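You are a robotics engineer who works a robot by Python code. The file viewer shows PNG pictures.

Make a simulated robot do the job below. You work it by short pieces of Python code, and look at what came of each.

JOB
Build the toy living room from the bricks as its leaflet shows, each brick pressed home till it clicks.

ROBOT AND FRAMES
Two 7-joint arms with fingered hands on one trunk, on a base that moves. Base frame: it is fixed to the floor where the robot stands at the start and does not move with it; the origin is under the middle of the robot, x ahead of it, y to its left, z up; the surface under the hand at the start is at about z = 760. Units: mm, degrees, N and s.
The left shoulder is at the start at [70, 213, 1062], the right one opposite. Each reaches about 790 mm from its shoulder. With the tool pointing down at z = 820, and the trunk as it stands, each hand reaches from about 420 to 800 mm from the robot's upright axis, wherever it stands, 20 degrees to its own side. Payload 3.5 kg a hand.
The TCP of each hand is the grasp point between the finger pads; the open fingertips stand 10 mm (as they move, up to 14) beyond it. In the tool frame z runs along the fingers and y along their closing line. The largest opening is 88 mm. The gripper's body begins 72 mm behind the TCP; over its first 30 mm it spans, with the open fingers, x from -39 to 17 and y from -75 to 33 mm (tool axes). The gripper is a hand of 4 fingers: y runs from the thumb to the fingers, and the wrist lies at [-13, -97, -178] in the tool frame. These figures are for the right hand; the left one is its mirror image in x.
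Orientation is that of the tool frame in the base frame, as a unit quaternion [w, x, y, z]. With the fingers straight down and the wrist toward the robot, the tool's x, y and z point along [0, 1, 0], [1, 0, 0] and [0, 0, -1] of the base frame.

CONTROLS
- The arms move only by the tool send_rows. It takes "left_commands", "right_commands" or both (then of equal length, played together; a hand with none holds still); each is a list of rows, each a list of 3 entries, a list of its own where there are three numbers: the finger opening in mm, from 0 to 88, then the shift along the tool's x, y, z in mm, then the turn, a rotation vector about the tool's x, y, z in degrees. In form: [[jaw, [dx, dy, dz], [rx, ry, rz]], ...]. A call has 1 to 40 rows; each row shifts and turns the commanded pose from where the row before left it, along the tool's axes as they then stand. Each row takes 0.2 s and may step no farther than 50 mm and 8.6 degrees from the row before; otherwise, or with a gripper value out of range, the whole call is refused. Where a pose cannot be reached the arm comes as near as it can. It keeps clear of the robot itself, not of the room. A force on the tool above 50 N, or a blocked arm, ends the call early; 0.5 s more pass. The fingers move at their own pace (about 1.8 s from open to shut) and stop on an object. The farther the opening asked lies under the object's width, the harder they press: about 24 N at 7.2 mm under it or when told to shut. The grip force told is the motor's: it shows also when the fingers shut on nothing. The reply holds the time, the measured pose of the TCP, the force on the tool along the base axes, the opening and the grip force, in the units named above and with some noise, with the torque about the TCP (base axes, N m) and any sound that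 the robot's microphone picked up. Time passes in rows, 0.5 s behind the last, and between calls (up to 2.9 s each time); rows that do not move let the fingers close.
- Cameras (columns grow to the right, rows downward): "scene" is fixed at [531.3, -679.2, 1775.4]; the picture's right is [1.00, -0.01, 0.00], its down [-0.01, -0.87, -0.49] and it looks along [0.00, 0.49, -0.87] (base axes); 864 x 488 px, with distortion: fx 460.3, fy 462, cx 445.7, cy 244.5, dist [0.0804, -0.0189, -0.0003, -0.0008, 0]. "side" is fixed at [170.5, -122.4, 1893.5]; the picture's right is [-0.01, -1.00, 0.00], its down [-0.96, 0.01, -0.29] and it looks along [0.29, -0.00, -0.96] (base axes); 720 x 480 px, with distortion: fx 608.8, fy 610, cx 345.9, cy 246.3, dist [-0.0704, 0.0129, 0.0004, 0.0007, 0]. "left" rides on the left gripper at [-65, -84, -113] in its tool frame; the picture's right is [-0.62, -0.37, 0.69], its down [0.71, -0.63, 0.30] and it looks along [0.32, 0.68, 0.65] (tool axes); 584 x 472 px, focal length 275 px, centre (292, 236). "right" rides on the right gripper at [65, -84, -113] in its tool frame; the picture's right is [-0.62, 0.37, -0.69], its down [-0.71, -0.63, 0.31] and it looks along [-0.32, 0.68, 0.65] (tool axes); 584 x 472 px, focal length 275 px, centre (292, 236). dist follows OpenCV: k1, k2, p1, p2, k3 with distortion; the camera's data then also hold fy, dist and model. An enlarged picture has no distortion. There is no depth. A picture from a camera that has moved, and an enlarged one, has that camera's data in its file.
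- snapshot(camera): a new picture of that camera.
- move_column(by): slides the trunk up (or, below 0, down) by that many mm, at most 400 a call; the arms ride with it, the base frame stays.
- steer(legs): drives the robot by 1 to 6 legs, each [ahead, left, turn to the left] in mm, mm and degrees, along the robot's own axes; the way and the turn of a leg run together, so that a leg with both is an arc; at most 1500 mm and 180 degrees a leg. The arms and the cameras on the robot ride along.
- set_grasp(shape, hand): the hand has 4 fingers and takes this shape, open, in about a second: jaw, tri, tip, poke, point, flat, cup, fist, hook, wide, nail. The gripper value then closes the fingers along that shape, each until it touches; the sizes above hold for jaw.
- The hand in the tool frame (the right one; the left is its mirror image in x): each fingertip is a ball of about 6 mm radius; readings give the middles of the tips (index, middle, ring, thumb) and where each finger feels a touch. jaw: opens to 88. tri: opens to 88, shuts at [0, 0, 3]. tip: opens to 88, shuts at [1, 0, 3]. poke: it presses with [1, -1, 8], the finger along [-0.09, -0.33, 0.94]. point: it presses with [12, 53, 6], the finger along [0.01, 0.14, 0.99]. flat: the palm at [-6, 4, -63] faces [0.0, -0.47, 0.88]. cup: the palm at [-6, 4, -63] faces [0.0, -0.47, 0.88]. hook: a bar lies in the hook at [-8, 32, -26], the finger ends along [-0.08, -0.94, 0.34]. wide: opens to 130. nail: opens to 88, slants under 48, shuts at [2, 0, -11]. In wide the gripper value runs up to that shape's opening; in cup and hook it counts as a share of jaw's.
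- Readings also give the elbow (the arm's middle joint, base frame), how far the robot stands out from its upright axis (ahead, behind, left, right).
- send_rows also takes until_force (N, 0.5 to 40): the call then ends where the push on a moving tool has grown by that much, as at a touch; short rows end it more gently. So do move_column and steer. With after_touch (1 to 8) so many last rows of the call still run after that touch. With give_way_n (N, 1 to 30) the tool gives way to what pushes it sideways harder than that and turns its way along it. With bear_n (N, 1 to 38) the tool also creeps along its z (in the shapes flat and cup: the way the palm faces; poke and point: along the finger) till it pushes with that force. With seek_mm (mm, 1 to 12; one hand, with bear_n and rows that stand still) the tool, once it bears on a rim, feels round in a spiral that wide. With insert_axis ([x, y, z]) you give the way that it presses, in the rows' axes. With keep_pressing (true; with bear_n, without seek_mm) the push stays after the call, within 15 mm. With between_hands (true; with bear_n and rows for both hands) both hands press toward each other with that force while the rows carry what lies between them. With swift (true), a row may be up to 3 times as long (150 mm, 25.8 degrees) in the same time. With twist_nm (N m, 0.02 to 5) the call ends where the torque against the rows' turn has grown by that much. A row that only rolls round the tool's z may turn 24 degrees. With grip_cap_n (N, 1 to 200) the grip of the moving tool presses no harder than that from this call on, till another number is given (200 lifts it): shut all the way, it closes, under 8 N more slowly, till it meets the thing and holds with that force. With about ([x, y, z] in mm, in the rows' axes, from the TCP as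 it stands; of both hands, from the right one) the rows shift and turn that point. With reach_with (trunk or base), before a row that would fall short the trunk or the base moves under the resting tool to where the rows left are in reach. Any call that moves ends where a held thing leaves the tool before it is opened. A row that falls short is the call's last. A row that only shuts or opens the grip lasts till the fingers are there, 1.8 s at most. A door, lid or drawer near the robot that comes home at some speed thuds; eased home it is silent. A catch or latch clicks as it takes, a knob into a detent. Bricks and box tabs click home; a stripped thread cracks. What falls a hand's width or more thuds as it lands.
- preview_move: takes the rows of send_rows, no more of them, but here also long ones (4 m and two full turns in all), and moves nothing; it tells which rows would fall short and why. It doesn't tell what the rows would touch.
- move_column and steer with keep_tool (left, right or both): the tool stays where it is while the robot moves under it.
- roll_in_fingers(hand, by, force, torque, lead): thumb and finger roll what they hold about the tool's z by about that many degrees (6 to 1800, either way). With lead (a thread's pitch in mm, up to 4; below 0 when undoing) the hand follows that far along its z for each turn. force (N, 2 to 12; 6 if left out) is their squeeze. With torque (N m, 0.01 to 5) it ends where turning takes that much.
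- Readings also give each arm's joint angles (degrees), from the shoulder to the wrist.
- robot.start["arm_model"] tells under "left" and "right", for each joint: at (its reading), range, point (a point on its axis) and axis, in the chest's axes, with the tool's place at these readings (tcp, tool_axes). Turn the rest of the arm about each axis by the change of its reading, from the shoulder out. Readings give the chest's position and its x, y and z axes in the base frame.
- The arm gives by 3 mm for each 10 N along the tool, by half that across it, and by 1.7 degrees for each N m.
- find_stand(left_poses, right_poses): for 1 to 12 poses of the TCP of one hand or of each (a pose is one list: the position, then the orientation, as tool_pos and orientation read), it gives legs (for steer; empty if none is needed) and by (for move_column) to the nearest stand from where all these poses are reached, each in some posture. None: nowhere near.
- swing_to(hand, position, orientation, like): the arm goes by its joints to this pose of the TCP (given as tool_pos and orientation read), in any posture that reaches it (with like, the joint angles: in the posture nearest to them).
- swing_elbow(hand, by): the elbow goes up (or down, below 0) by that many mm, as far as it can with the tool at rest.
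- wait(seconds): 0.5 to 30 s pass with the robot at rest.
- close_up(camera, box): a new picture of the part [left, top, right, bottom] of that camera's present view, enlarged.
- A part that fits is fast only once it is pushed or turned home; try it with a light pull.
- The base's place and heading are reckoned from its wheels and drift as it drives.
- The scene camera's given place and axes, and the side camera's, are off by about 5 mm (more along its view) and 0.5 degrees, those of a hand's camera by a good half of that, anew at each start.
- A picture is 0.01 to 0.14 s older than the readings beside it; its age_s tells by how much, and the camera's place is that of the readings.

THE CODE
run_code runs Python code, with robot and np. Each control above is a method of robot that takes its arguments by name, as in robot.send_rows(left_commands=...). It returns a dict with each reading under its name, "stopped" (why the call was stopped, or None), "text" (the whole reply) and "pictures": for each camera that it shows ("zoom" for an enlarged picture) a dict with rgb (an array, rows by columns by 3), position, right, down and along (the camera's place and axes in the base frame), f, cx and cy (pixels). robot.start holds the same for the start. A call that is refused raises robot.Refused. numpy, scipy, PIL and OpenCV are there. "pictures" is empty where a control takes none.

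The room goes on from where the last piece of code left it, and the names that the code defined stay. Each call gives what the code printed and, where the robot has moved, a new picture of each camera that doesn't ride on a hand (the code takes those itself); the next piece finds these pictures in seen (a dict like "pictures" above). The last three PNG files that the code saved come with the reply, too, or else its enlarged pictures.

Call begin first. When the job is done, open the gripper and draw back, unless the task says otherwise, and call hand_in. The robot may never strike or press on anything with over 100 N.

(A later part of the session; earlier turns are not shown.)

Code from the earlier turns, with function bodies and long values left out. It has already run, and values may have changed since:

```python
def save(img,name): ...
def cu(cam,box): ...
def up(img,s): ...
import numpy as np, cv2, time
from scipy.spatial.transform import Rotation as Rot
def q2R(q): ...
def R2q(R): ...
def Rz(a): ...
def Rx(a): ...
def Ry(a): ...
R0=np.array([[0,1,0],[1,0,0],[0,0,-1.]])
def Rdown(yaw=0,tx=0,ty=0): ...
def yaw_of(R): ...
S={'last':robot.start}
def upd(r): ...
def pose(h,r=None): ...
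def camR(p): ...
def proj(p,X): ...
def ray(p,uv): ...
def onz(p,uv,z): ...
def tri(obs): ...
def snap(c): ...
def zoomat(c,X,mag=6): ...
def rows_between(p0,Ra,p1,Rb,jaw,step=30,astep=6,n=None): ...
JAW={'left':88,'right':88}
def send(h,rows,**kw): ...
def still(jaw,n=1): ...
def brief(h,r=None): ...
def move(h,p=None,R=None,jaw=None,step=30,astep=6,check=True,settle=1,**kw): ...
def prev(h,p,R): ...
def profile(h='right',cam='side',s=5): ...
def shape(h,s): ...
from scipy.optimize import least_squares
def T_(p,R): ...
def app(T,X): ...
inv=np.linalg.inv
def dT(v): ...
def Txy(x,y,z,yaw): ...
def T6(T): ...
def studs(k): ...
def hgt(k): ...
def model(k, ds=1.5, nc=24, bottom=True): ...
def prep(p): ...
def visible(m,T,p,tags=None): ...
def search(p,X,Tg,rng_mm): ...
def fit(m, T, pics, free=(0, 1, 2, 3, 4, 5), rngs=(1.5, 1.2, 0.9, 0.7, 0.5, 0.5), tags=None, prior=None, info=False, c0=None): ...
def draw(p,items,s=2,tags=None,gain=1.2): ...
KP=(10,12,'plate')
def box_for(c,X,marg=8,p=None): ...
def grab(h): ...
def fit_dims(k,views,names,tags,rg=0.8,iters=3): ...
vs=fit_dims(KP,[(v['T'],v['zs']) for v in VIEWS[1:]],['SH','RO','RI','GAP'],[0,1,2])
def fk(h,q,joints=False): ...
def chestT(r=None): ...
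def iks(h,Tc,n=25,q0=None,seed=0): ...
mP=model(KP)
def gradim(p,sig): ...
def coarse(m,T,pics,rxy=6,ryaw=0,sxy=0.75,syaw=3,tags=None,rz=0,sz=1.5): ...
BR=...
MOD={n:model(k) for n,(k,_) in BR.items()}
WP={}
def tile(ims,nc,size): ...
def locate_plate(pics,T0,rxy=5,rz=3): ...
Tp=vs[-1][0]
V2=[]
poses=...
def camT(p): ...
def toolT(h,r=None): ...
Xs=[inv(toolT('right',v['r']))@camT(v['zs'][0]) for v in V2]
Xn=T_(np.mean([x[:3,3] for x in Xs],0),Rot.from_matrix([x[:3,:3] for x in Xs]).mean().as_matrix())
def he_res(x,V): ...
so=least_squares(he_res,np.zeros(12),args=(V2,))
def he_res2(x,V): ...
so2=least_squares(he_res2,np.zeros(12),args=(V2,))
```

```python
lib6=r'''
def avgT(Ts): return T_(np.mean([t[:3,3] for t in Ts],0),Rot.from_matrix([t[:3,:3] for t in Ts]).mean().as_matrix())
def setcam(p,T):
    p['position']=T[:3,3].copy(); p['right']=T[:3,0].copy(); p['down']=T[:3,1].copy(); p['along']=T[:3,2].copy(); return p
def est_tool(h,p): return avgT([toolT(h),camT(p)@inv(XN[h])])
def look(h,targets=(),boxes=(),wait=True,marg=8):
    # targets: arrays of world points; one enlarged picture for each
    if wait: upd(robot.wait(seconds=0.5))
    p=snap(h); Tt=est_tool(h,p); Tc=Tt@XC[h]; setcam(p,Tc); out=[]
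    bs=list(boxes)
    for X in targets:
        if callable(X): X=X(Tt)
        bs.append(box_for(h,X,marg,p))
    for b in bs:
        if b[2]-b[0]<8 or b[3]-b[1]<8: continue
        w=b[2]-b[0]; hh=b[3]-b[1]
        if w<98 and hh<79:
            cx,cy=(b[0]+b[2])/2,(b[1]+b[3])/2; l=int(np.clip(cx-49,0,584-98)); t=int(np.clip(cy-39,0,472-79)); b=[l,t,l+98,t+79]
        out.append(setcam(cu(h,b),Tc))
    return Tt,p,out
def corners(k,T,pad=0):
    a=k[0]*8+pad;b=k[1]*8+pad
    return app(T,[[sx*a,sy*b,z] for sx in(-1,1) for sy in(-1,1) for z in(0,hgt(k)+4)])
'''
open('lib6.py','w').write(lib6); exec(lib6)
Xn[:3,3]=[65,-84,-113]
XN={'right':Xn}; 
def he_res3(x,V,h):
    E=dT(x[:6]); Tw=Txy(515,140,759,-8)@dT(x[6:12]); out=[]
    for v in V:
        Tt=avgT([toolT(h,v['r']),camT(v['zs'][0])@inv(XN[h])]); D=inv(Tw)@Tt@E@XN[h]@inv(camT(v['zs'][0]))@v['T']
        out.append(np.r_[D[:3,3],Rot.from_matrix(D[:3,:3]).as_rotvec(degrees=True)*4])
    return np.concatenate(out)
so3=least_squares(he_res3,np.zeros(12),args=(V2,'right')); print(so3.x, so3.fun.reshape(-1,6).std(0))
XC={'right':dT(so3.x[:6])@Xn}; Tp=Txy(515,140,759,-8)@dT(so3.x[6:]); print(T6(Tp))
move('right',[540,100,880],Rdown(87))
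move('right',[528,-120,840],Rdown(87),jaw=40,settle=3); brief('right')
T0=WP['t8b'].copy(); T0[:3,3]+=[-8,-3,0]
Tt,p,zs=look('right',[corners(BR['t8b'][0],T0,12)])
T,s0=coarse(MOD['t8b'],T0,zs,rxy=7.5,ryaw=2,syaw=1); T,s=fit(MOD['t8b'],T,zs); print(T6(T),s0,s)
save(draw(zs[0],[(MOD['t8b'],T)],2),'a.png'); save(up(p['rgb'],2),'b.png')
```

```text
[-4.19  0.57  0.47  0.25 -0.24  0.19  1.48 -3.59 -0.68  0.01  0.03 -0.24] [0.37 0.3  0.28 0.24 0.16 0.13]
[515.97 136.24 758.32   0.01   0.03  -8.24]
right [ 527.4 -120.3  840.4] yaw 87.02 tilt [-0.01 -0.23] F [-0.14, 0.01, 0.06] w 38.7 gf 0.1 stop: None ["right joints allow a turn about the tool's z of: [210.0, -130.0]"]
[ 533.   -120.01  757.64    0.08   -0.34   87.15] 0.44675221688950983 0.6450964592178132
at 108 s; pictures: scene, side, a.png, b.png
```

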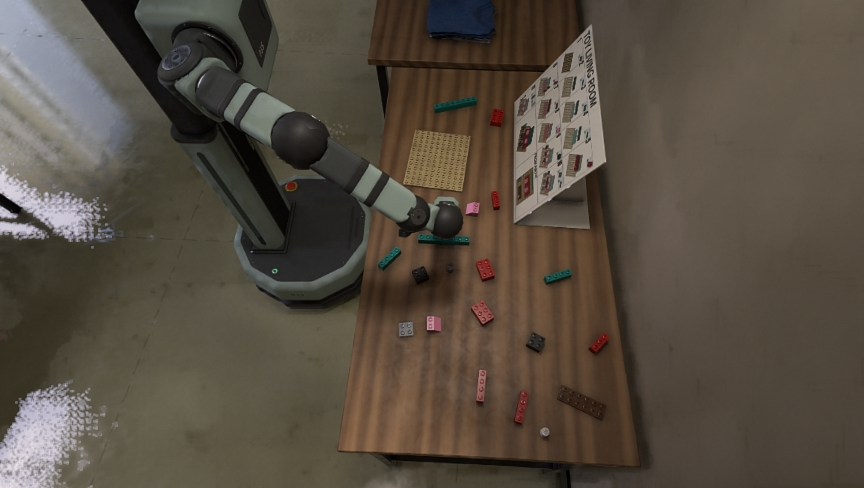

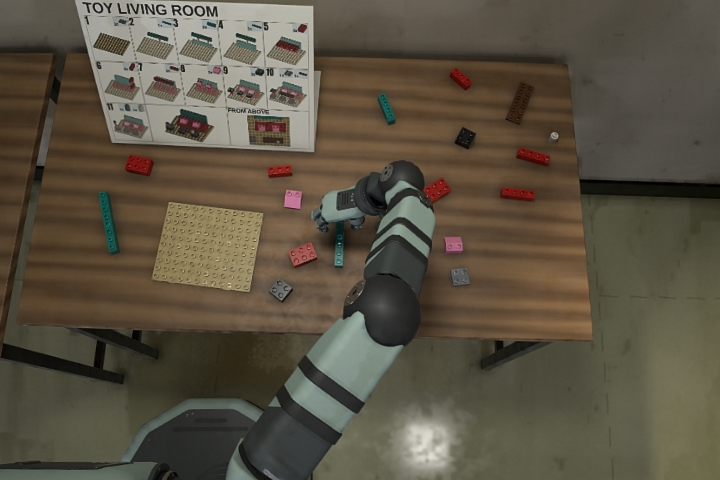

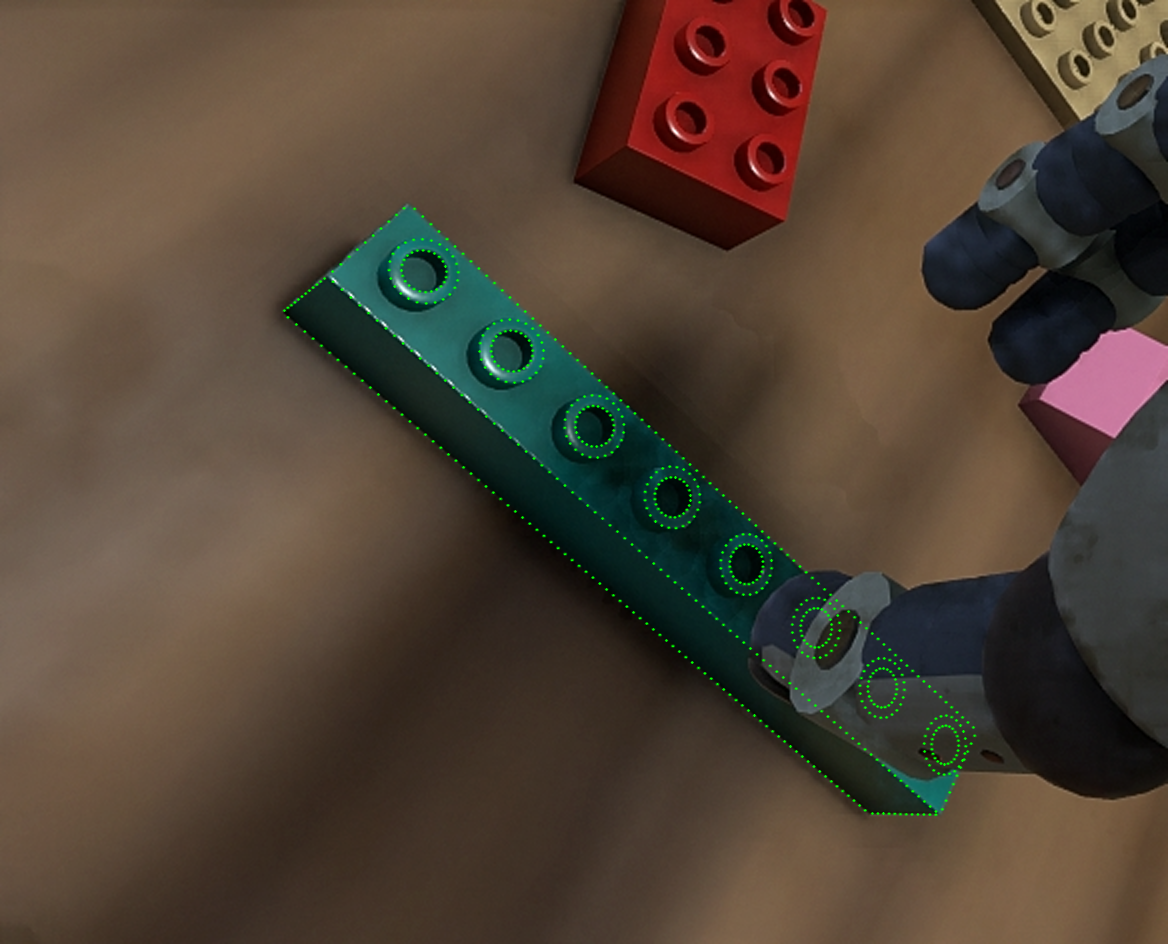

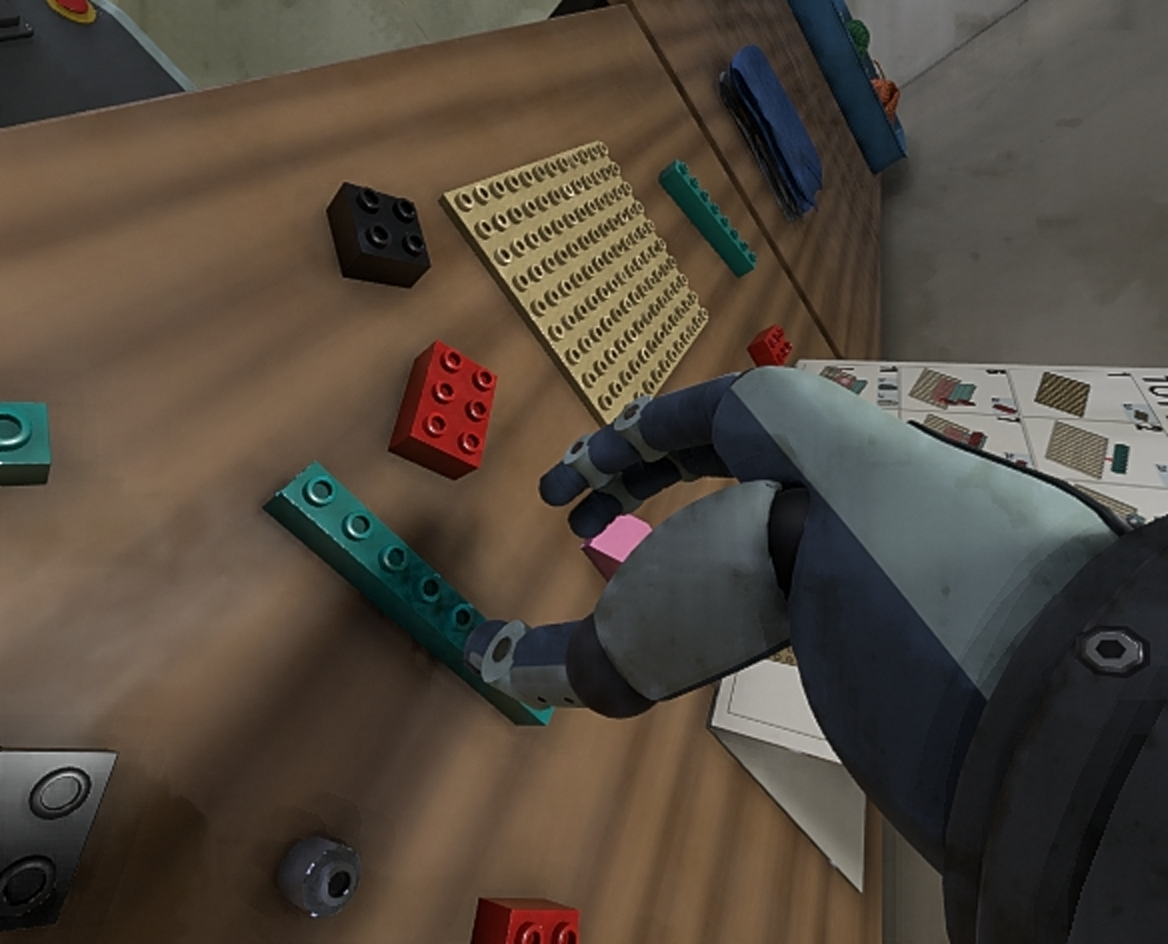

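```python
lib7=r'''
def rel(h,dp=(0,0,0),dR=None,jaw=None,step=30,astep=6,settle=1,n=None,**kw):
    # shift in base axes, turn (matrix) in base axes about the TCP
    p0,Ra=pose(h); jaw=JAW[h] if jaw is None else jaw
    Rb=Ra if dR is None else dR@Ra
    return send(h,rows_between(p0,Ra,p0+np.array(dp,float),Rb,jaw,step,astep,n)+still(jaw,settle),**kw)
def goto_from(h,Tt,Tg,**kw):
    return rel(h,Tg[:3,3]-Tt[:3,3],Tg[:3,:3]@Tt[:3,:3].T,**kw)
def tips(h):
    r=S['last']; print('  tips',r[h+'_fingertips'],[l for l in r['text'].split('\n') if 'touch' in l or 'feel' in l])
'''
open('lib7.py','w').write(lib7); exec(lib7)
Tb=T.copy()
goto_from('right',Tt,T_([Tb[0,3],Tb[1,3],785],Rdown(T6(Tb)[5])),jaw=34,settle=2); brief('right')
r=rel('right',[0,0,-24],step=1,until_force=2.5,settle=0); brief('right'); print(r['text'])
Tt,p,zs=look('right',[corners(BR['t8b'][0],Tb,12)]); print(T6(Tt))
T,s=fit(MOD['t8b'],Tb,zs); print(T6(T),s); save(draw(zs[0],[(MOD['t8b'],T)],2),'a.png')
```

```text
right [ 532.  -117.6  785.3] yaw 87.02 tilt [0. 0.] F [0.38, -0.06, -0.07] w 33.1 gf 0.1 stop: None ["right joints allow a turn about the tool's z of: [200.0, -30.0]"]
right [ 533.6 -120.5  770.4] yaw 87.02 tilt [0. 0.] F [0.0, 0.6, 0.5] w 32.9 gf 0.0 stop: stopped in row 19 (right hand): the force on the tool changed by as much as was asked; the commanded pose now lies on the row's line, as far along as the tool got ["right joints allow a turn about the tool's z of: [200.0, -20.0]", "stopped in row 19 (right hand): the force on the tool changed by as much as was asked; the commanded pose now lies on the row's line, as far along as the tool got"]
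time_s: 113.4
left_tool_pos: [422.0, 607.6, 1109.2]
left_orientation: [0.0, 0.708, 0.706, 0.001]
left_contact_force: [0.7, 0.4, -0.3]
left_moment: [-0.01, 0.01, 0.03]
left_grip_width: 87.7
left_grasp_force: 0.1
left_shape: jaw
left_fingertips: [[-4.2, 49.1, 2.8], [9.6, 50.0, 3.3], [23.7, 50.1, -0.6], [0.0, -49.6, 1.2]]
left_joint angles: [170.4, 73.7, 46.4, 115.4, 83.9, -9.3, -52.4]
left_elbow: [108.2, 715.7, 1239.1]
right_tool_pos: [533.6, -120.5, 770.4]
right_orientation: [0.0, 0.026, 1.0, 0.0]
right_contact_force: [0.0, 0.6, 0.5]
right_moment: [-0.02, -0.02, -0.03]
right_grip_width: 32.9
right_grasp_force: 0.0
right_shape: tri
right_fingertips: [[6.5, 22.6, 4.3], [-7.0, 22.2, 2.6], [-21.2, -6.6, -46.9], [0.5, -24.5, 1.7]]
right_joint angles: [91.7, 38.1, 20.3, 48.8, -20.9, -61.4, -104.1]
right_elbow: [306.6, -158.8, 1120.0]
right joints allow a turn about the tool's z of: [200.0, -20.0]
trunk travel left (down, up): [-704.0, 136.0]
robot x, y, heading: [-0.2, 228.2, -0.2]
stands out: [587.0, 265.0, 563.0, 506.0]
chest position: [2.4, 228.8, 1140.3]
chest axes: [[1.0, -0.001, -0.0028], [0.001, 1.0, -0.0002], [0.0028, 0.0002, 1.0]]
stopped in row 19 (right hand): the force on the tool changed by as much as was asked; the commanded pose now lies on the row's line, as far along as the tool got
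[ 532.98 -120.95  770.15 -179.95   -0.12  177.04]
[ 533.49 -120.52  758.36   -0.06   -0.44   87.02] 0.5897330039746693
at 114 s; pictures: scene, side, a.png
```

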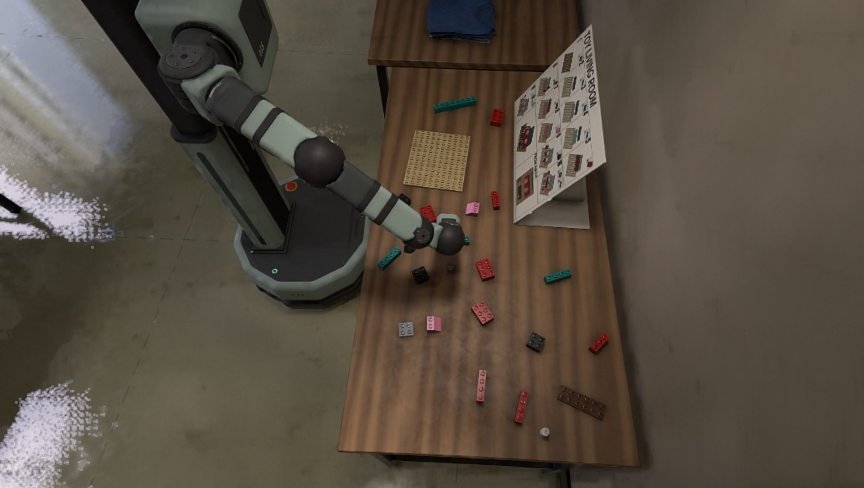

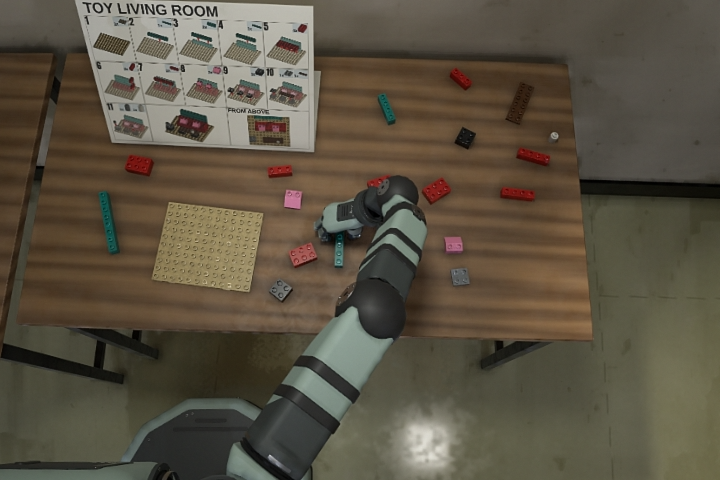

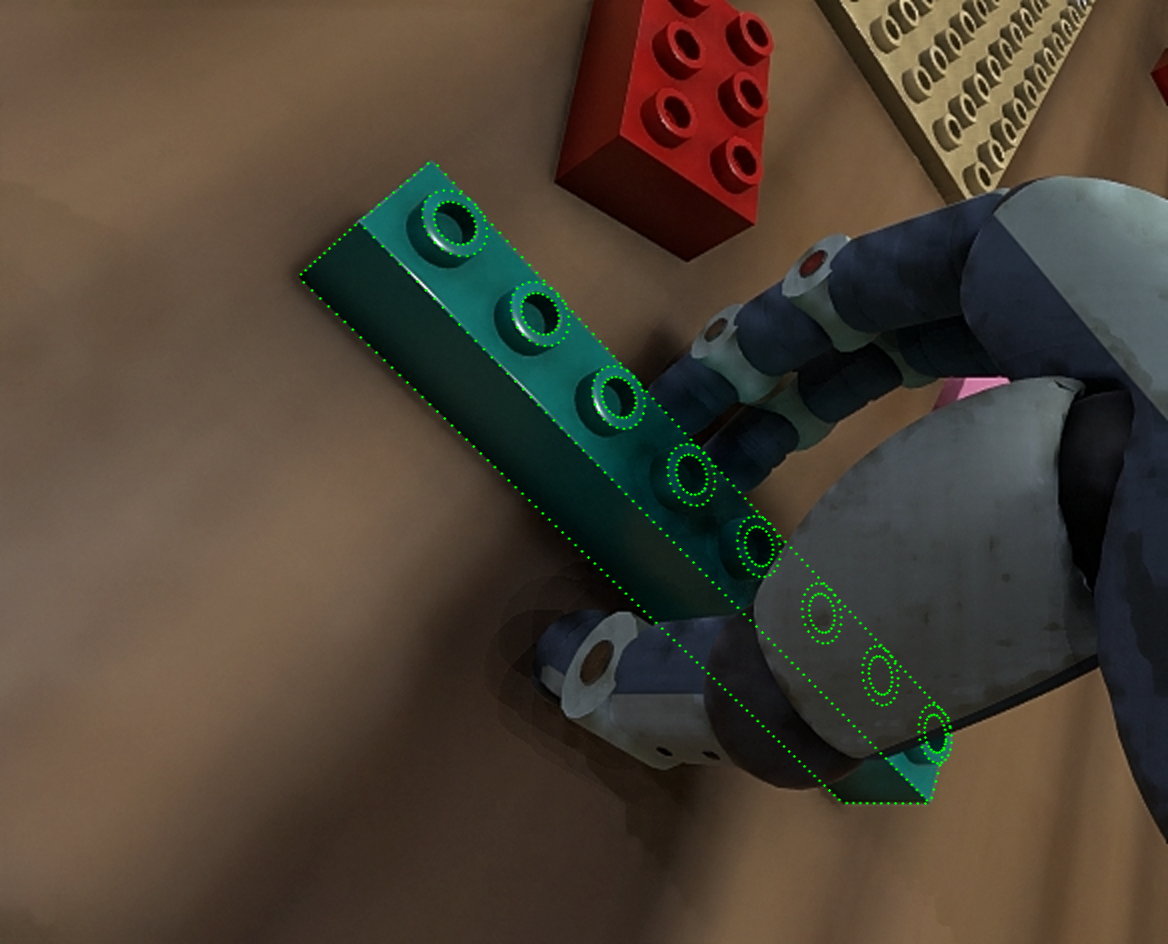

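```python
XC['right']=dT([0,0,-1.0,0,0,0])@XC['right']; Tp[2,3]+=1; Tb=T.copy(); Tb[2,3]+=1
rel('right',[0.3,0.3,5.5]); brief('right')
r=send('right',still(6,6)); brief('right'); tips('right')
Tt,p,zs=look('right',[corners(BR['t8b'][0],Tb,12)]); T,s=fit(MOD['t8b'],Tb,zs); print(T6(T),s, 'in hand',T6(inv(Tt)@T@T_([0,0,0],R0)))
Hh=inv(Tt)@T
rel('right',[0,0,40],step=8); brief('right'); tips('right')
Tt,p,zs=look('right',[lambda Tt:corners(BR['t8b'][0],Tt@Hh,12)]); T,s=fit(MOD['t8b'],Tt@Hh,zs); print(T6(T),s, 'in hand',T6(inv(Tt)@T@T_([0,0,0],R0)))
Hh=inv(Tt)@T
save(draw(zs[0],[(MOD['t8b'],T)],2),'a.png')
```

```text
right [ 532.8 -118.4  775.4] yaw 87.02 tilt [0. 0.] F [-0.1, -0.8, -0.9] w 32.9 gf 0.1 stop: None ["right joints allow a turn about the tool's z of: [200.0, -30.0]"]
right [ 533.1 -118.3  775.8] yaw 87.02 tilt [0. 0.] F [-0.09, -0.02, 0.02] w 10.9 gf 15.9 stop: None ["right joints allow a turn about the tool's z of: [200.0, -30.0]"]
  tips [[7.4, 10.8, 2.5], [-8.4, 9.1, 3.0], [-20.9, -5.0, -53.4], [0.1, -13.3, 2.3]] ['right_touch: [[6.6, 7.4, 2.6], [-7.7, 6.7, 3.6], -, [-0.4, -8.8, 1.8]]']
[ 533.29 -120.97  760.04   -0.76    0.49   86.42] 0.3505314805319069 in hand [-0.49 -1.53 14.8   0.45 -0.85  0.6 ]
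right [ 532.1 -118.7  813. ] yaw 87.02 tilt [0. 0.] F [1.0, 0.4, -0.2] w 10.8 gf 16.4 stop: None ["right joints allow a turn about the tool's z of: [200.0, -40.0]"]
  tips [[7.4, 10.8, 2.5], [-8.4, 9.1, 3.0], [-20.6, -3.3, -54.5], [-0.5, -12.6, 2.0]] ['right_touch: [[7.0, 7.1, 3.1], [-7.8, 7.3, 3.1], -, [-0.5, -9.4, 1.9]]']
[ 532.88 -120.15  799.16   -0.91    0.54   85.75] 0.6470374805772926 in hand [-0.56 -0.73 14.8   0.55 -1.    1.32]
at 120 s; pictures: scene, side, a.png
```

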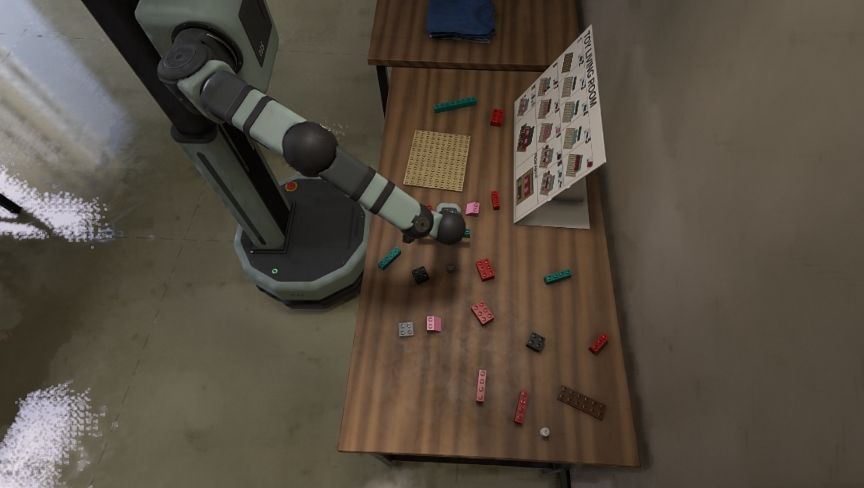

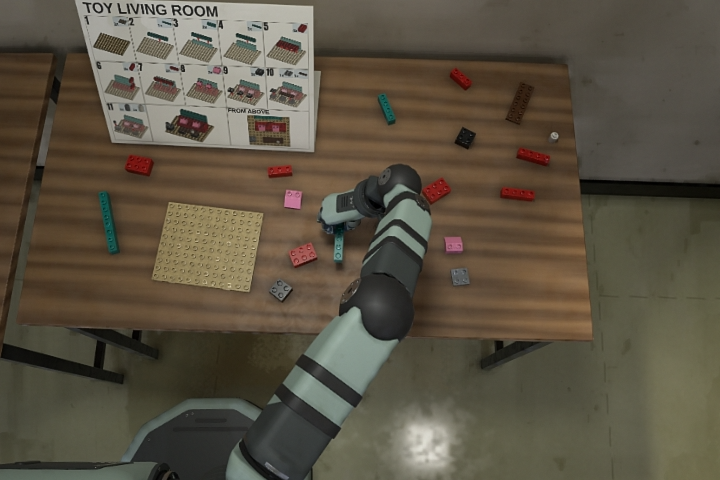

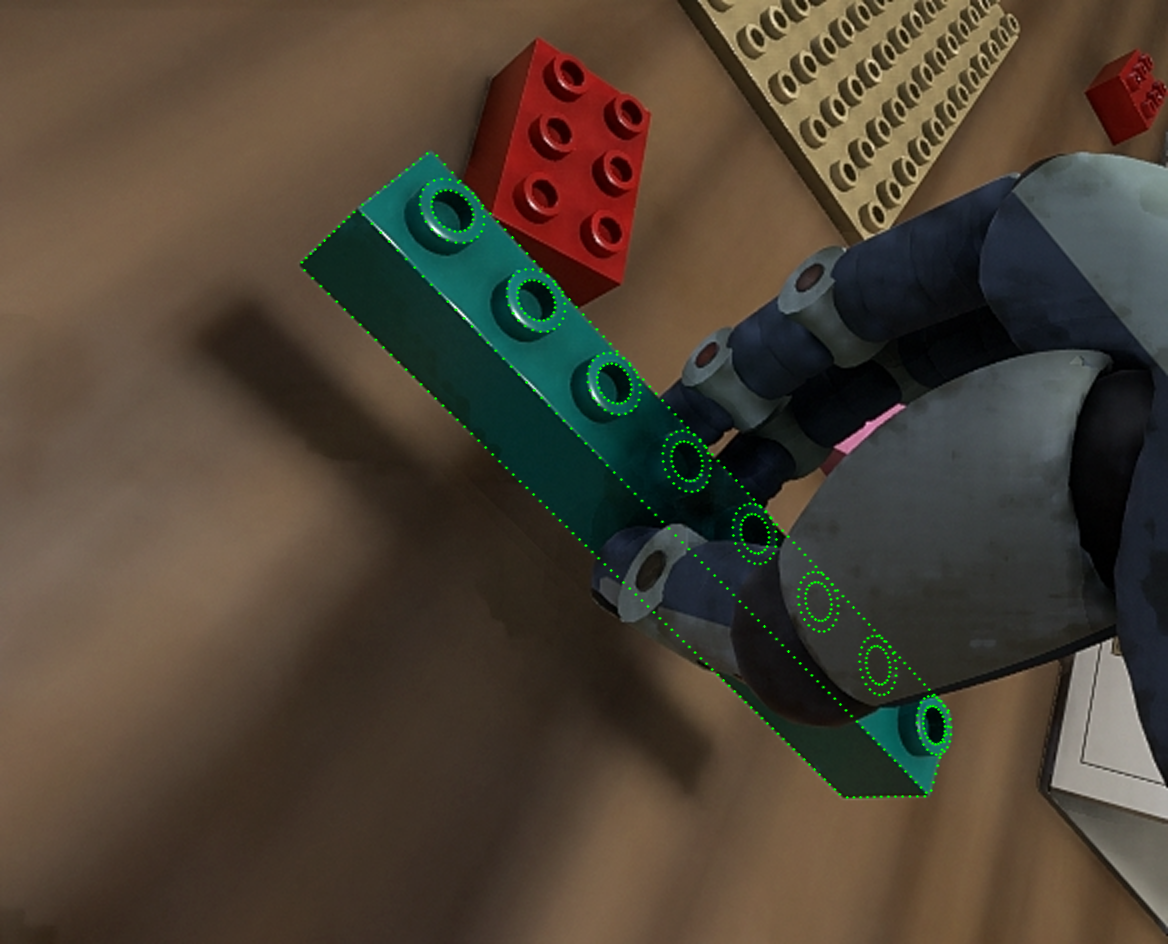

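```python
lib8=r'''
def slot(r0,r1,c0,c1,z): return T_([(4.5-(r0+r1)/2)*16,(5.5-(c0+c1)/2)*16,6.4+z],np.eye(3))
HB=19.2
SL={'w1':slot(0,0,2,9,0),'w2l':slot(0,0,2,5,HB),'w2r':slot(0,0,6,9,HB),'w3':slot(0,0,2,9,2*HB),
 's0':slot(2,4,2,3,0),'s1':slot(2,4,4,5,0),'s2':slot(2,4,6,7,0),'s3':slot(2,4,8,9,0),
 'a0':slot(2,4,10,10,0),'a1':slot(2,4,10,10,HB),'bl':slot(2,2,2,5,HB),'br':slot(2,2,6,9,HB),
 'pl':slot(3,4,3,4,HB),'pr':slot(3,4,7,8,HB),'k0':slot(7,8,0,1,0),'k1':slot(7,8,4,5,0),'k2':slot(7,8,8,9,0),
 'gp':slot(7,8,0,1,HB),'bp':slot(7,8,4,9,HB),'gr':slot(8,8,0,0,HB+6.4),'wr':slot(8,8,8,8,HB+6.4)}
def occluded(X,cam,boxes,shrink=0.3):
    o=np.zeros(len(X),bool)
    for k,T in boxes:
        Ti=inv(T); a=app(Ti,X); d=app(Ti,cam)-a; L=np.linalg.norm(d,axis=1,keepdims=True); d=d/L; d[np.abs(d)<1e-9]=1e-9
        hi=np.array([k[0]*8-0.25-shrink,k[1]*8-0.25-shrink,hgt(k)-shrink]); lo=np.array([-hi[0],-hi[1],shrink])
        t1=(lo-a)/d; t2=(hi-a)/d; tn=np.minimum(t1,t2).max(1); tf=np.maximum(t1,t2).min(1)
        o|=(tf>np.maximum(tn,0))
    return o
_vis0=visible if '_vis0' not in globals() else _vis0
def visible(m,T,p,tags=None):
    v=_vis0(m,T,p,tags)
    if p.get('occ'):
        i=np.where(v)[0]; v[i[occluded(app(T,m['P'][i]),p['position'],p['occ'])]]=False
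    return v
def with_occ(pics,boxes):
    for p in pics: p['occ']=boxes
    return pics
def built_boxes(Tp): return [(BR[n][0],Tp@SL[s]) for n,s in BUILT]
def assembly():
    ms=[(mP,np.eye(4))]+[(MOD[n],SL[s]) for n,s in BUILT]
    out=dict(k=KP)
    out['P']=np.vstack([app(T,m['P']) for m,T in ms])
    for key in('T','N1','N2'): out[key]=np.vstack([m[key]@T[:3,:3].T for m,T in ms])
    out['tag']=np.concatenate([m['tag'] for m,T in ms]); return out
'''
open('lib8.py','w').write(lib8); exec(lib8)
BUILT=[]
def measure(h,n,Hh,Tp,sl,co=False,show='a.png',rad=45):
    k=BR[n][0]; tg=Tp@SL[sl]
    big=app(tg,[[sx*(k[0]*8+rad),sy*(k[1]*8+rad),z] for sx in(-1,1) for sy in(-1,1) for z in(0,20)])
    Tt,p,zs=look(h,[lambda Tt:corners(k,Tt@Hh,8),big],boxes=[[0,130,350,413]] if h=='right' else [[234,130,584,413]])
    zb=zs[1]; zp=[zs[0],zs[2]]
    with_occ([zb],built_boxes(Tp)); T=Tt@Hh
    if co: T,_=coarse(MOD[n],T,[zb],rxy=3,sxy=0.5,ryaw=0 if k[2]=='round' else 4,syaw=1,rz=1.5,sz=0.75)
    T,s=fit(MOD[n],T,[zb],free=(0,1,2,3,4) if k[2]=='round' else (0,1,2,3,4,5),rngs=(1.5,1.2,0.9,0.7,0.5,0.5,0.4,0.4))
    A=assembly(); with_occ(zp+[zb],built_boxes(Tp)+[(k,T)])
    if co: Tp,_=coarse(A,Tp,zp,rxy=6,sxy=1,ryaw=1,syaw=1,rz=1.5,tags=[0,1,2])
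    Tp,sp=fit(A,Tp,zp+[zb],rngs=(1.5,1.2,0.9,0.7,0.5,0.5),tags=[0,1,2],c0=SL[sl][:3,3])
    e=T6(inv(Tp@SL[sl])@T)
    print('brick in slot',e,'scores %.2f %.2f'%(s,sp),'plate',T6(Tp))
    if show: save(draw(zb,[(A,Tp,(255,255,0)),(MOD[n],T)],2,gain=1.5),show)
    return Tt,T,Tp,e
rel('right',[0,0,30])
tg=Tp@SL['w1']@T_([0,0,30],np.eye(3))@inv(Hh)
move('right',tg[:3,3]+[0,0,20],tg[:3,:3]); move('right',tg[:3,3],tg[:3,:3],step=10); brief('right')
Tt,T,Tp,e=measure('right','t8b',Hh,Tp,'w1',co=True); Hh=inv(Tt)@T
goto_from('right',Tt,Tp@SL['w1']@T_([0,0,8],np.eye(3))@inv(Hh),step=4,settle=2); brief('right')
Tt,T,Tp,e=measure('right','t8b',Hh,Tp,'w1'); Hh=inv(Tt)@T
```

```text
right [587.5 126.8 811.3] yaw -7.06 tilt [-0.35  0.91] F [0.4, 0.1, 0.3] w 10.8 gf 16.4 stop: None ["right joints allow a turn about the tool's z of: [60.0, -120.0]"]
brick in slot [ 1.11  0.2  30.46 -0.02  1.12  1.01] scores 0.62 0.86 plate [515.13 135.77 759.34   0.06  -0.09  -8.2 ]
right [586.7 126.  789.3] yaw -7.96 tilt [-1.49  0.83] F [-0.63, 0.25, -0.23] w 10.9 gf 17.3 stop: None ["right joints allow a turn about the tool's z of: [60.0, -120.0]"]
brick in slot [-0.25 -0.99  8.46  2.25 -0.01  4.68] scores 0.58 0.85 plate [515.65 136.94 759.44   0.11  -0.02  -8.11]
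at 129 s; pictures: scene, side, a.png
```

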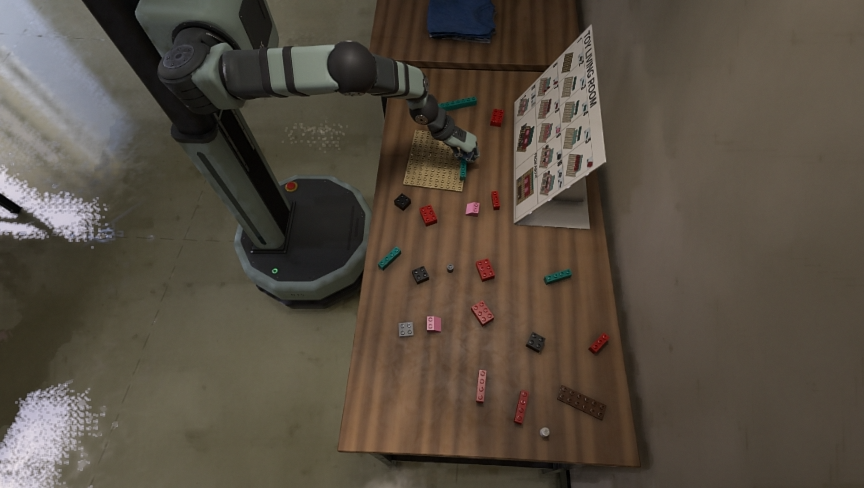

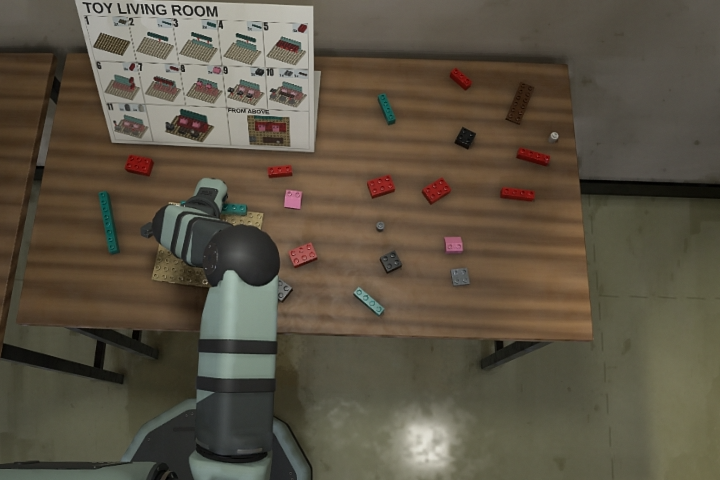

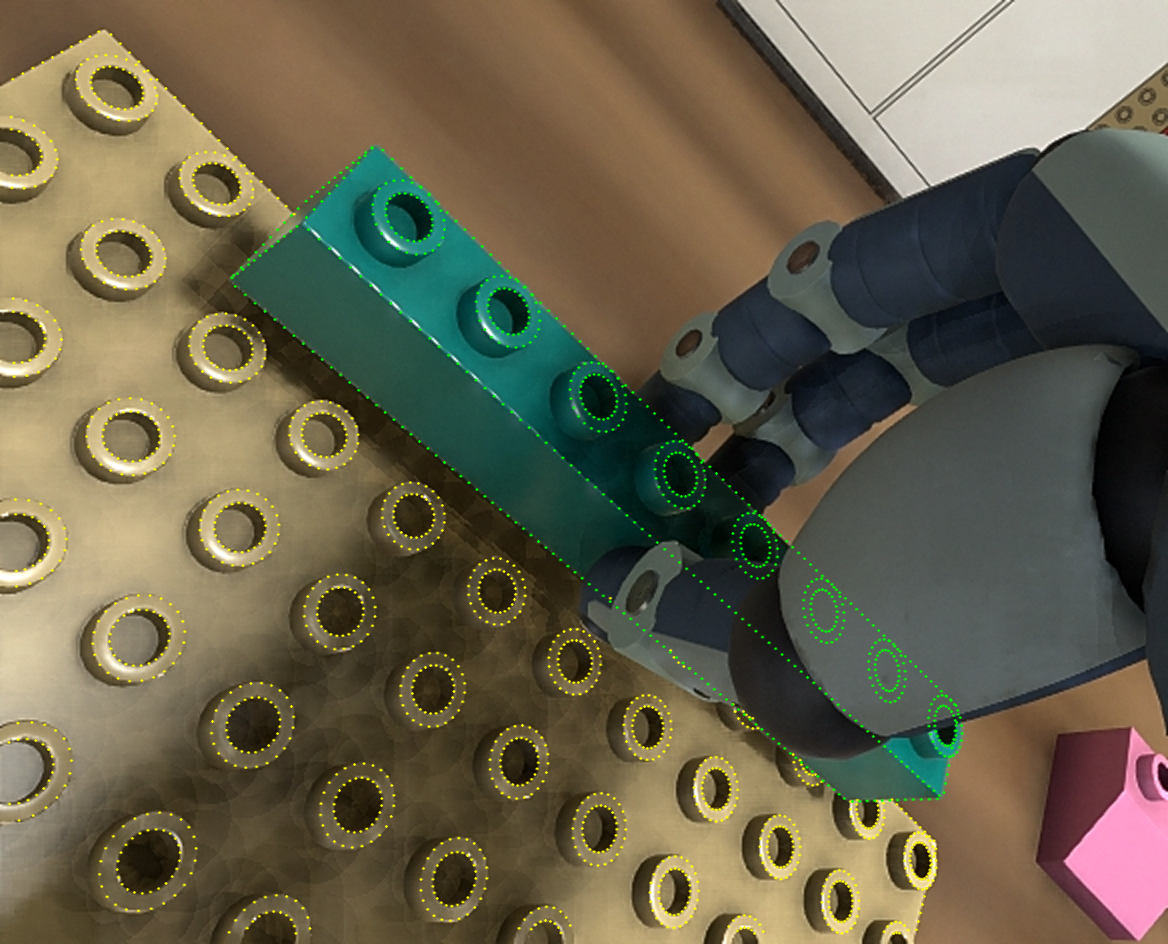

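```python
def inhand(Hh): return T6(Hh@T_([0,0,0],R0))
for i in range(5):
    Tt,T,Tp,e=measure('right','t8b',Hh,Tp,'w1',co=True); Hh=inv(Tt)@T; print('   ',inhand(Hh),S['last']['right_grip_width'],S['last']['right_grasp_force'],S['last']['time_s']); tips('right')
    upd(robot.wait(seconds=1))
```

```text
brick in slot [-0.2  -0.6   8.42  2.3  -0.31  3.3 ] scores 0.59 0.86 plate [515.7  136.91 759.39   0.11  -0.04  -8.1 ]
    [-0.13 -1.09 14.67  1.15  1.62 -3.16] 10.9 16.7 129.1
  tips [[7.9, 9.7, 2.6], [-8.7, 11.1, 3.1], [-20.6, -3.3, -54.5], [-1.8, -13.0, 2.0]] ['right_touch: [[8.1, 5.6, 2.7], [-7.7, 6.7, 3.2], -, [-0.9, -9.3, 2.1]]']
brick in slot [-0.19 -0.14  8.09  1.05 -0.58 -3.74] scores 0.64 0.86 plate [515.68 136.9  759.4    0.11  -0.05  -8.1 ]
    [ 0.32 -1.05 14.98  0.77  0.19  3.84] 10.5 15.6 130.6
  tips [[7.0, 10.4, 3.2], [-8.3, 10.0, 3.6], [-20.6, -3.3, -54.5], [1.3, -12.2, 2.3]] ['right_touch: [[6.4, 6.1, 3.1], [-7.7, 5.9, 3.6], -, [1.3, -8.6, 1.3]]']
brick in slot [-0.16 -0.45  8.21  1.18 -0.35 -2.17] scores 0.60 0.86 plate [515.67 136.92 759.42   0.1   -0.03  -8.11]
    [ 0.03 -1.03 14.86  1.04  0.36  2.29] 10.6 15.3 132.2
  tips [[7.0, 10.4, 3.2], [-8.3, 10.0, 3.6], [-20.6, -3.3, -54.5], [0.3, -13.1, 1.4]] ['right_touch: [[7.5, 6.9, 2.7], [-7.8, 7.3, 2.7], -, [0.3, -9.8, 1.6]]']
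brick in slot [-0.18 -0.92  8.06  1.02 -0.87  2.13] scores 0.60 0.86 plate [515.67 136.91 759.42   0.1   -0.03  -8.11]
    [-0.46 -1.05 15.    0.58  0.31 -2.02] 10.0 13.6 133.7
  tips [[8.4, 10.1, 3.2], [-7.7, 11.9, 3.5], [-20.6, -3.3, -54.5], [-1.2, -13.5, 2.5]] ['right_touch: [[6.7, 6.2, 3.3], [-8.6, 6.8, 2.4], -, [-1.5, -9.6, 2.2]]']
brick in slot [-0.18 -0.77  8.12  1.19 -0.6   1.65] scores 0.60 0.86 plate [515.67 136.92 759.42   0.1   -0.03  -8.1 ]
    [-0.29 -1.05 14.95  0.84  0.46 -1.53] 10.6 15.8 135.2
  tips [[6.8, 9.4, 2.2], [-7.8, 9.8, 3.5], [-20.6, -3.3, -54.5], [-1.1, -13.6, 1.7]] ['right_touch: [[7.7, 7.0, 2.9], [-8.3, 6.5, 3.2], -, [0.2, -9.3, 2.0]]']
at 136 s; pictures: scene, side, a.png
```

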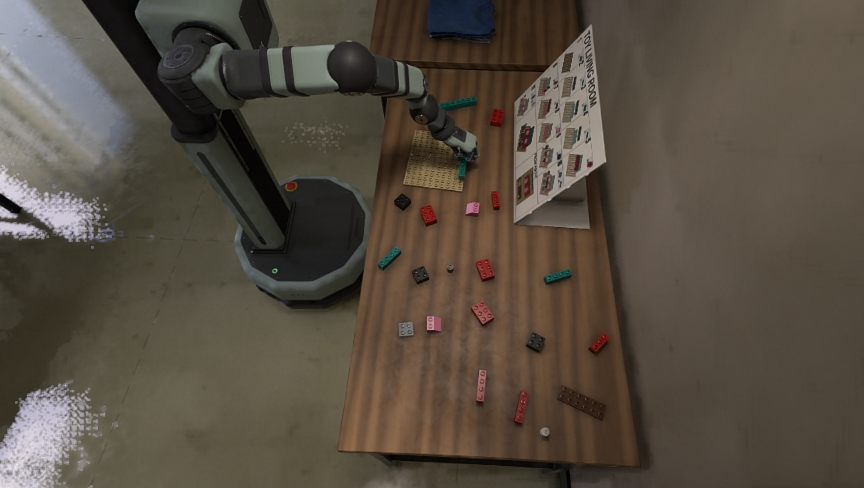

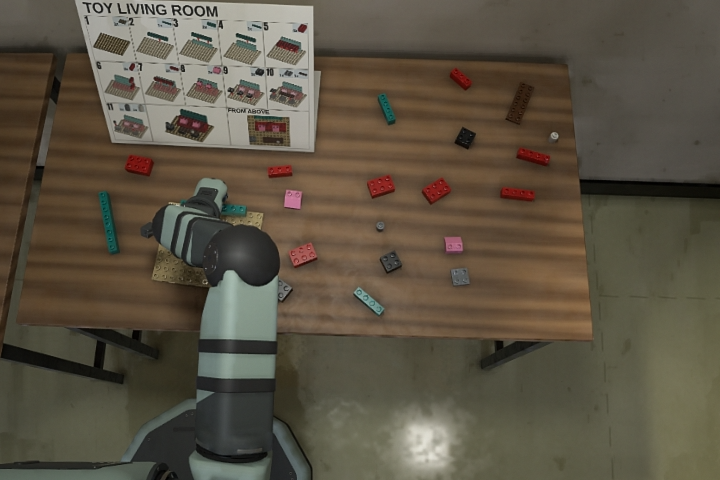

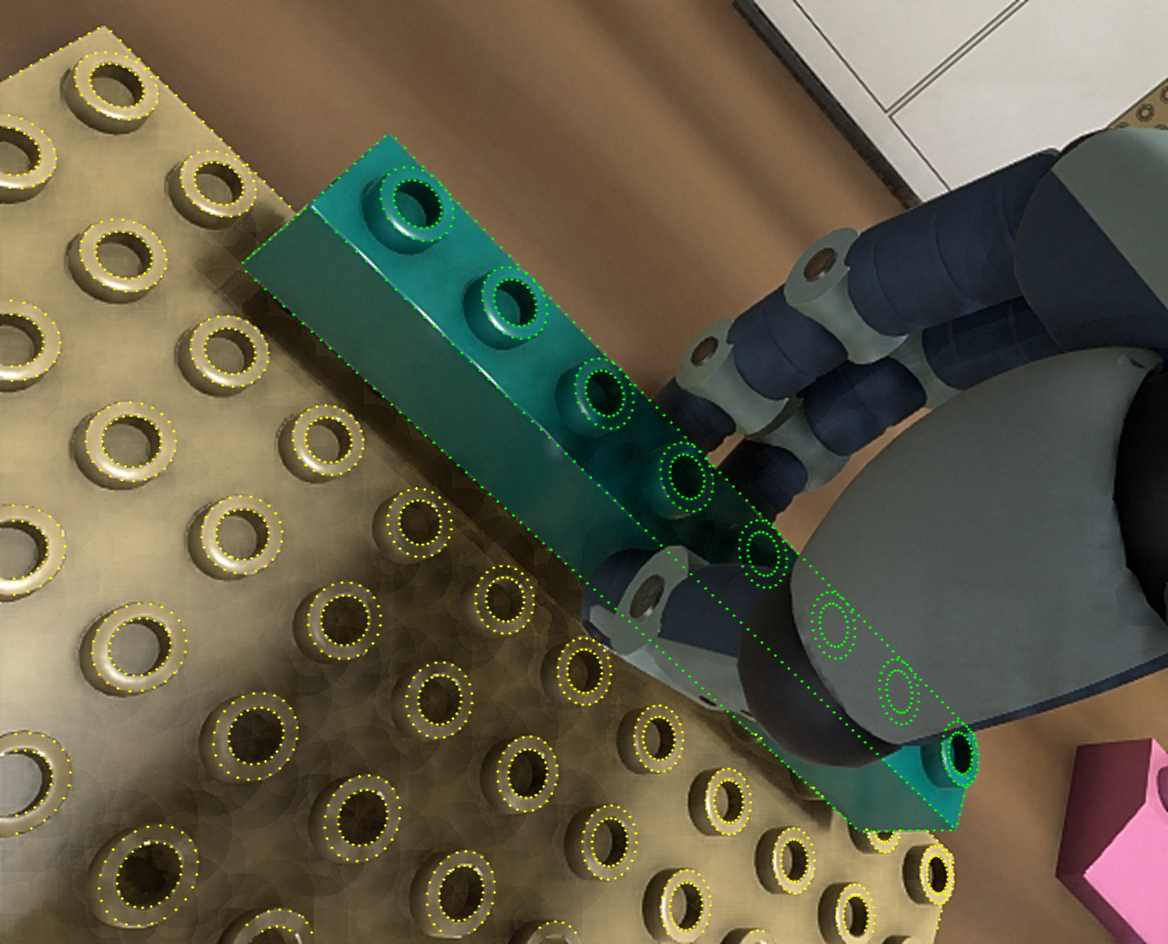

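```python
def watch(h,n,Hh,N=6,dt=0.5):
    k=BR[n][0]
    for i in range(N):
        upd(robot.wait(seconds=dt))
        Tt,p,zs=look(h,[lambda Tt:corners(k,Tt@Hh,10)],wait=False)
        T,_=coarse(MOD[n],Tt@Hh,zs,rxy=2,sxy=0.5,ryaw=7,syaw=1); T,s=fit(MOD[n],T,zs); Hh=inv(Tt)@T
        r=S['last']; print(r['time_s'],inhand(Hh),'%.2f'%s,r[h+'_grip_width'],r[h+'_grasp_force'])
    return Hh
send('right',still(6,4),grip_cap_n=8); Hh=watch('right','t8b',Hh,8)
```

```text
137.7 [-0.14 -1.18 15.   -0.01 -0.14 -1.3 ] 0.61 12.1 7.8
138.2 [-0.13 -1.18 15.01 -0.03 -0.12 -1.32] 0.61 12.1 7.7
138.7 [-0.14 -1.13 15.11  0.6  -1.53 -0.03] 0.61 11.5 8.3
139.2 [-0.01 -1.11 15.05  0.41 -1.06 -0.19] 0.62 11.5 7.4
139.8 [-0.   -1.11 15.06  0.39 -1.05 -0.19] 0.61 11.5 7.5
140.3 [-0.01 -1.11 15.06  0.4  -1.05 -0.19] 0.61 11.5 8.0
140.8 [-0.01 -1.1  15.07  0.4  -1.05 -0.19] 0.61 11.5 8.0
141.3 [ 0.38 -1.05 15.25  1.19  0.75 -1.24] 0.60 10.8 8.3
at 141 s; pictures: scene, side, 333_zoom.png, 336_zoom.png, 339_zoom.png
```

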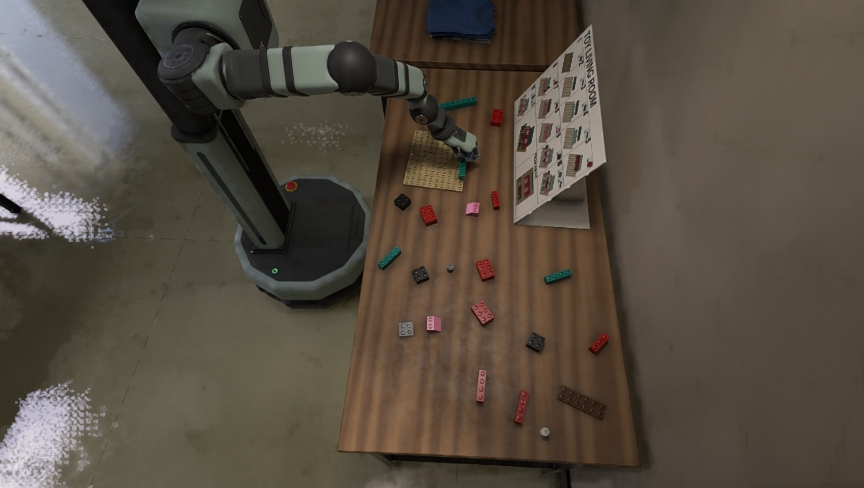

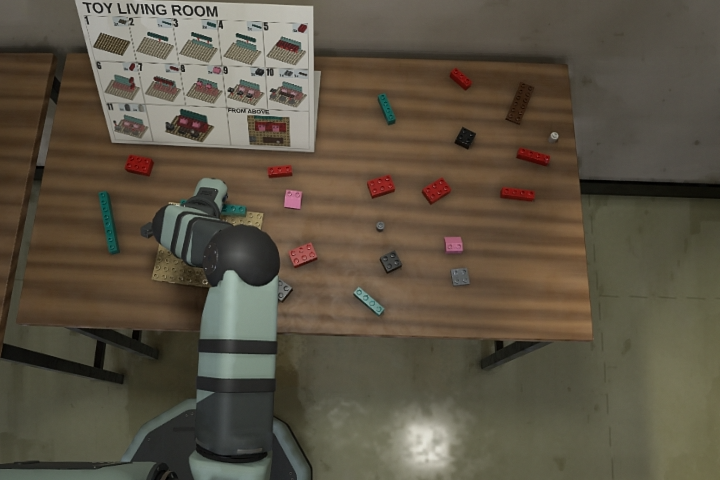

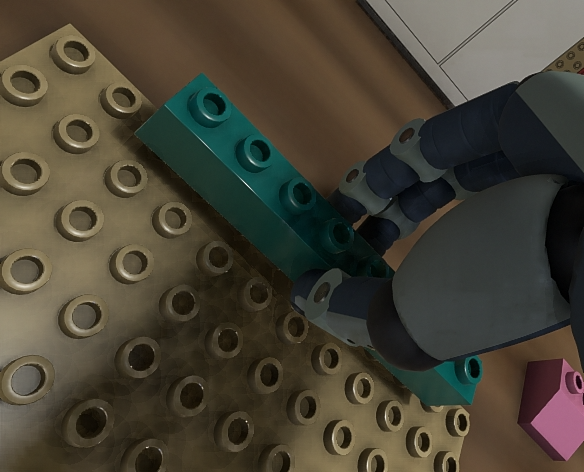

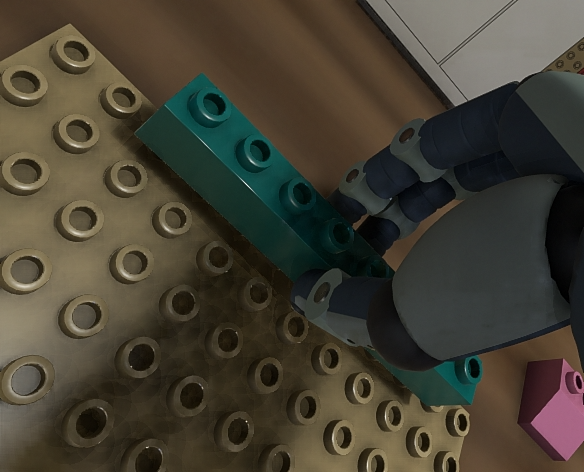

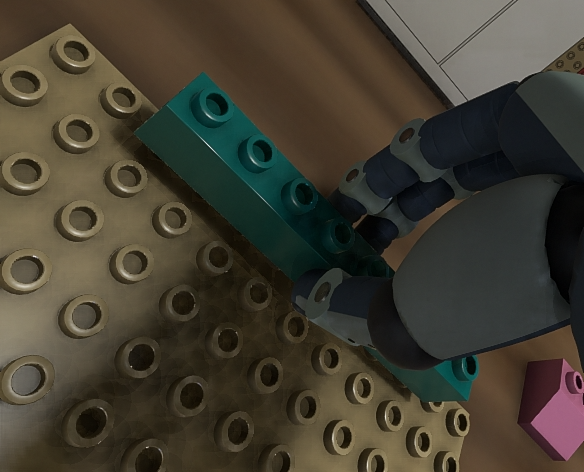

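```python
send('right',still(6,4),grip_cap_n=5); Hh=watch('right','t8b',Hh,10,0.7)
Tt,T,Tp,e=measure('right','t8b',Hh,Tp,'w1'); Hh=inv(Tt)@T
```

```text
143.2 [-0.17 -1.25 15.34  0.76  0.63 -1.8 ] 0.61 11.1 5.4
143.9 [-0.22 -1.2  15.4   0.75  0.55 -1.76] 0.60 11.1 5.2
144.6 [ 0.04 -1.05 15.25  1.4   0.34  0.54] 0.61 11.9 5.3
145.3 [ 0.08 -0.94 15.32  1.67  0.19  1.29] 0.61 12.1 4.7
146.0 [-0.02 -1.25 15.14  2.52  0.41  0.46] 0.61 12.5 4.9
146.7 [-0.05 -1.26 15.09  2.48  0.41  0.46] 0.62 12.5 5.4
147.4 [-0.05 -1.26 15.09  2.47  0.41  0.46] 0.61 12.5 5.4
148.1 [-0.14 -1.26 15.15  2.14  0.54 -0.46] 0.62 11.9 4.9
148.8 [-0.29 -1.23 15.45  1.02  1.05 -3.18] 0.59 11.2 5.5
149.5 [ 0.44 -1.17 15.12  1.97  1.71 -0.78] 0.60 12.8 5.9
brick in slot [-0.31 -0.03  7.97  2.48  0.53  0.98] scores 0.60 0.86 plate [515.67 136.91 759.42   0.1   -0.04  -8.1 ]
at 150 s; pictures: scene, side, a.png
```

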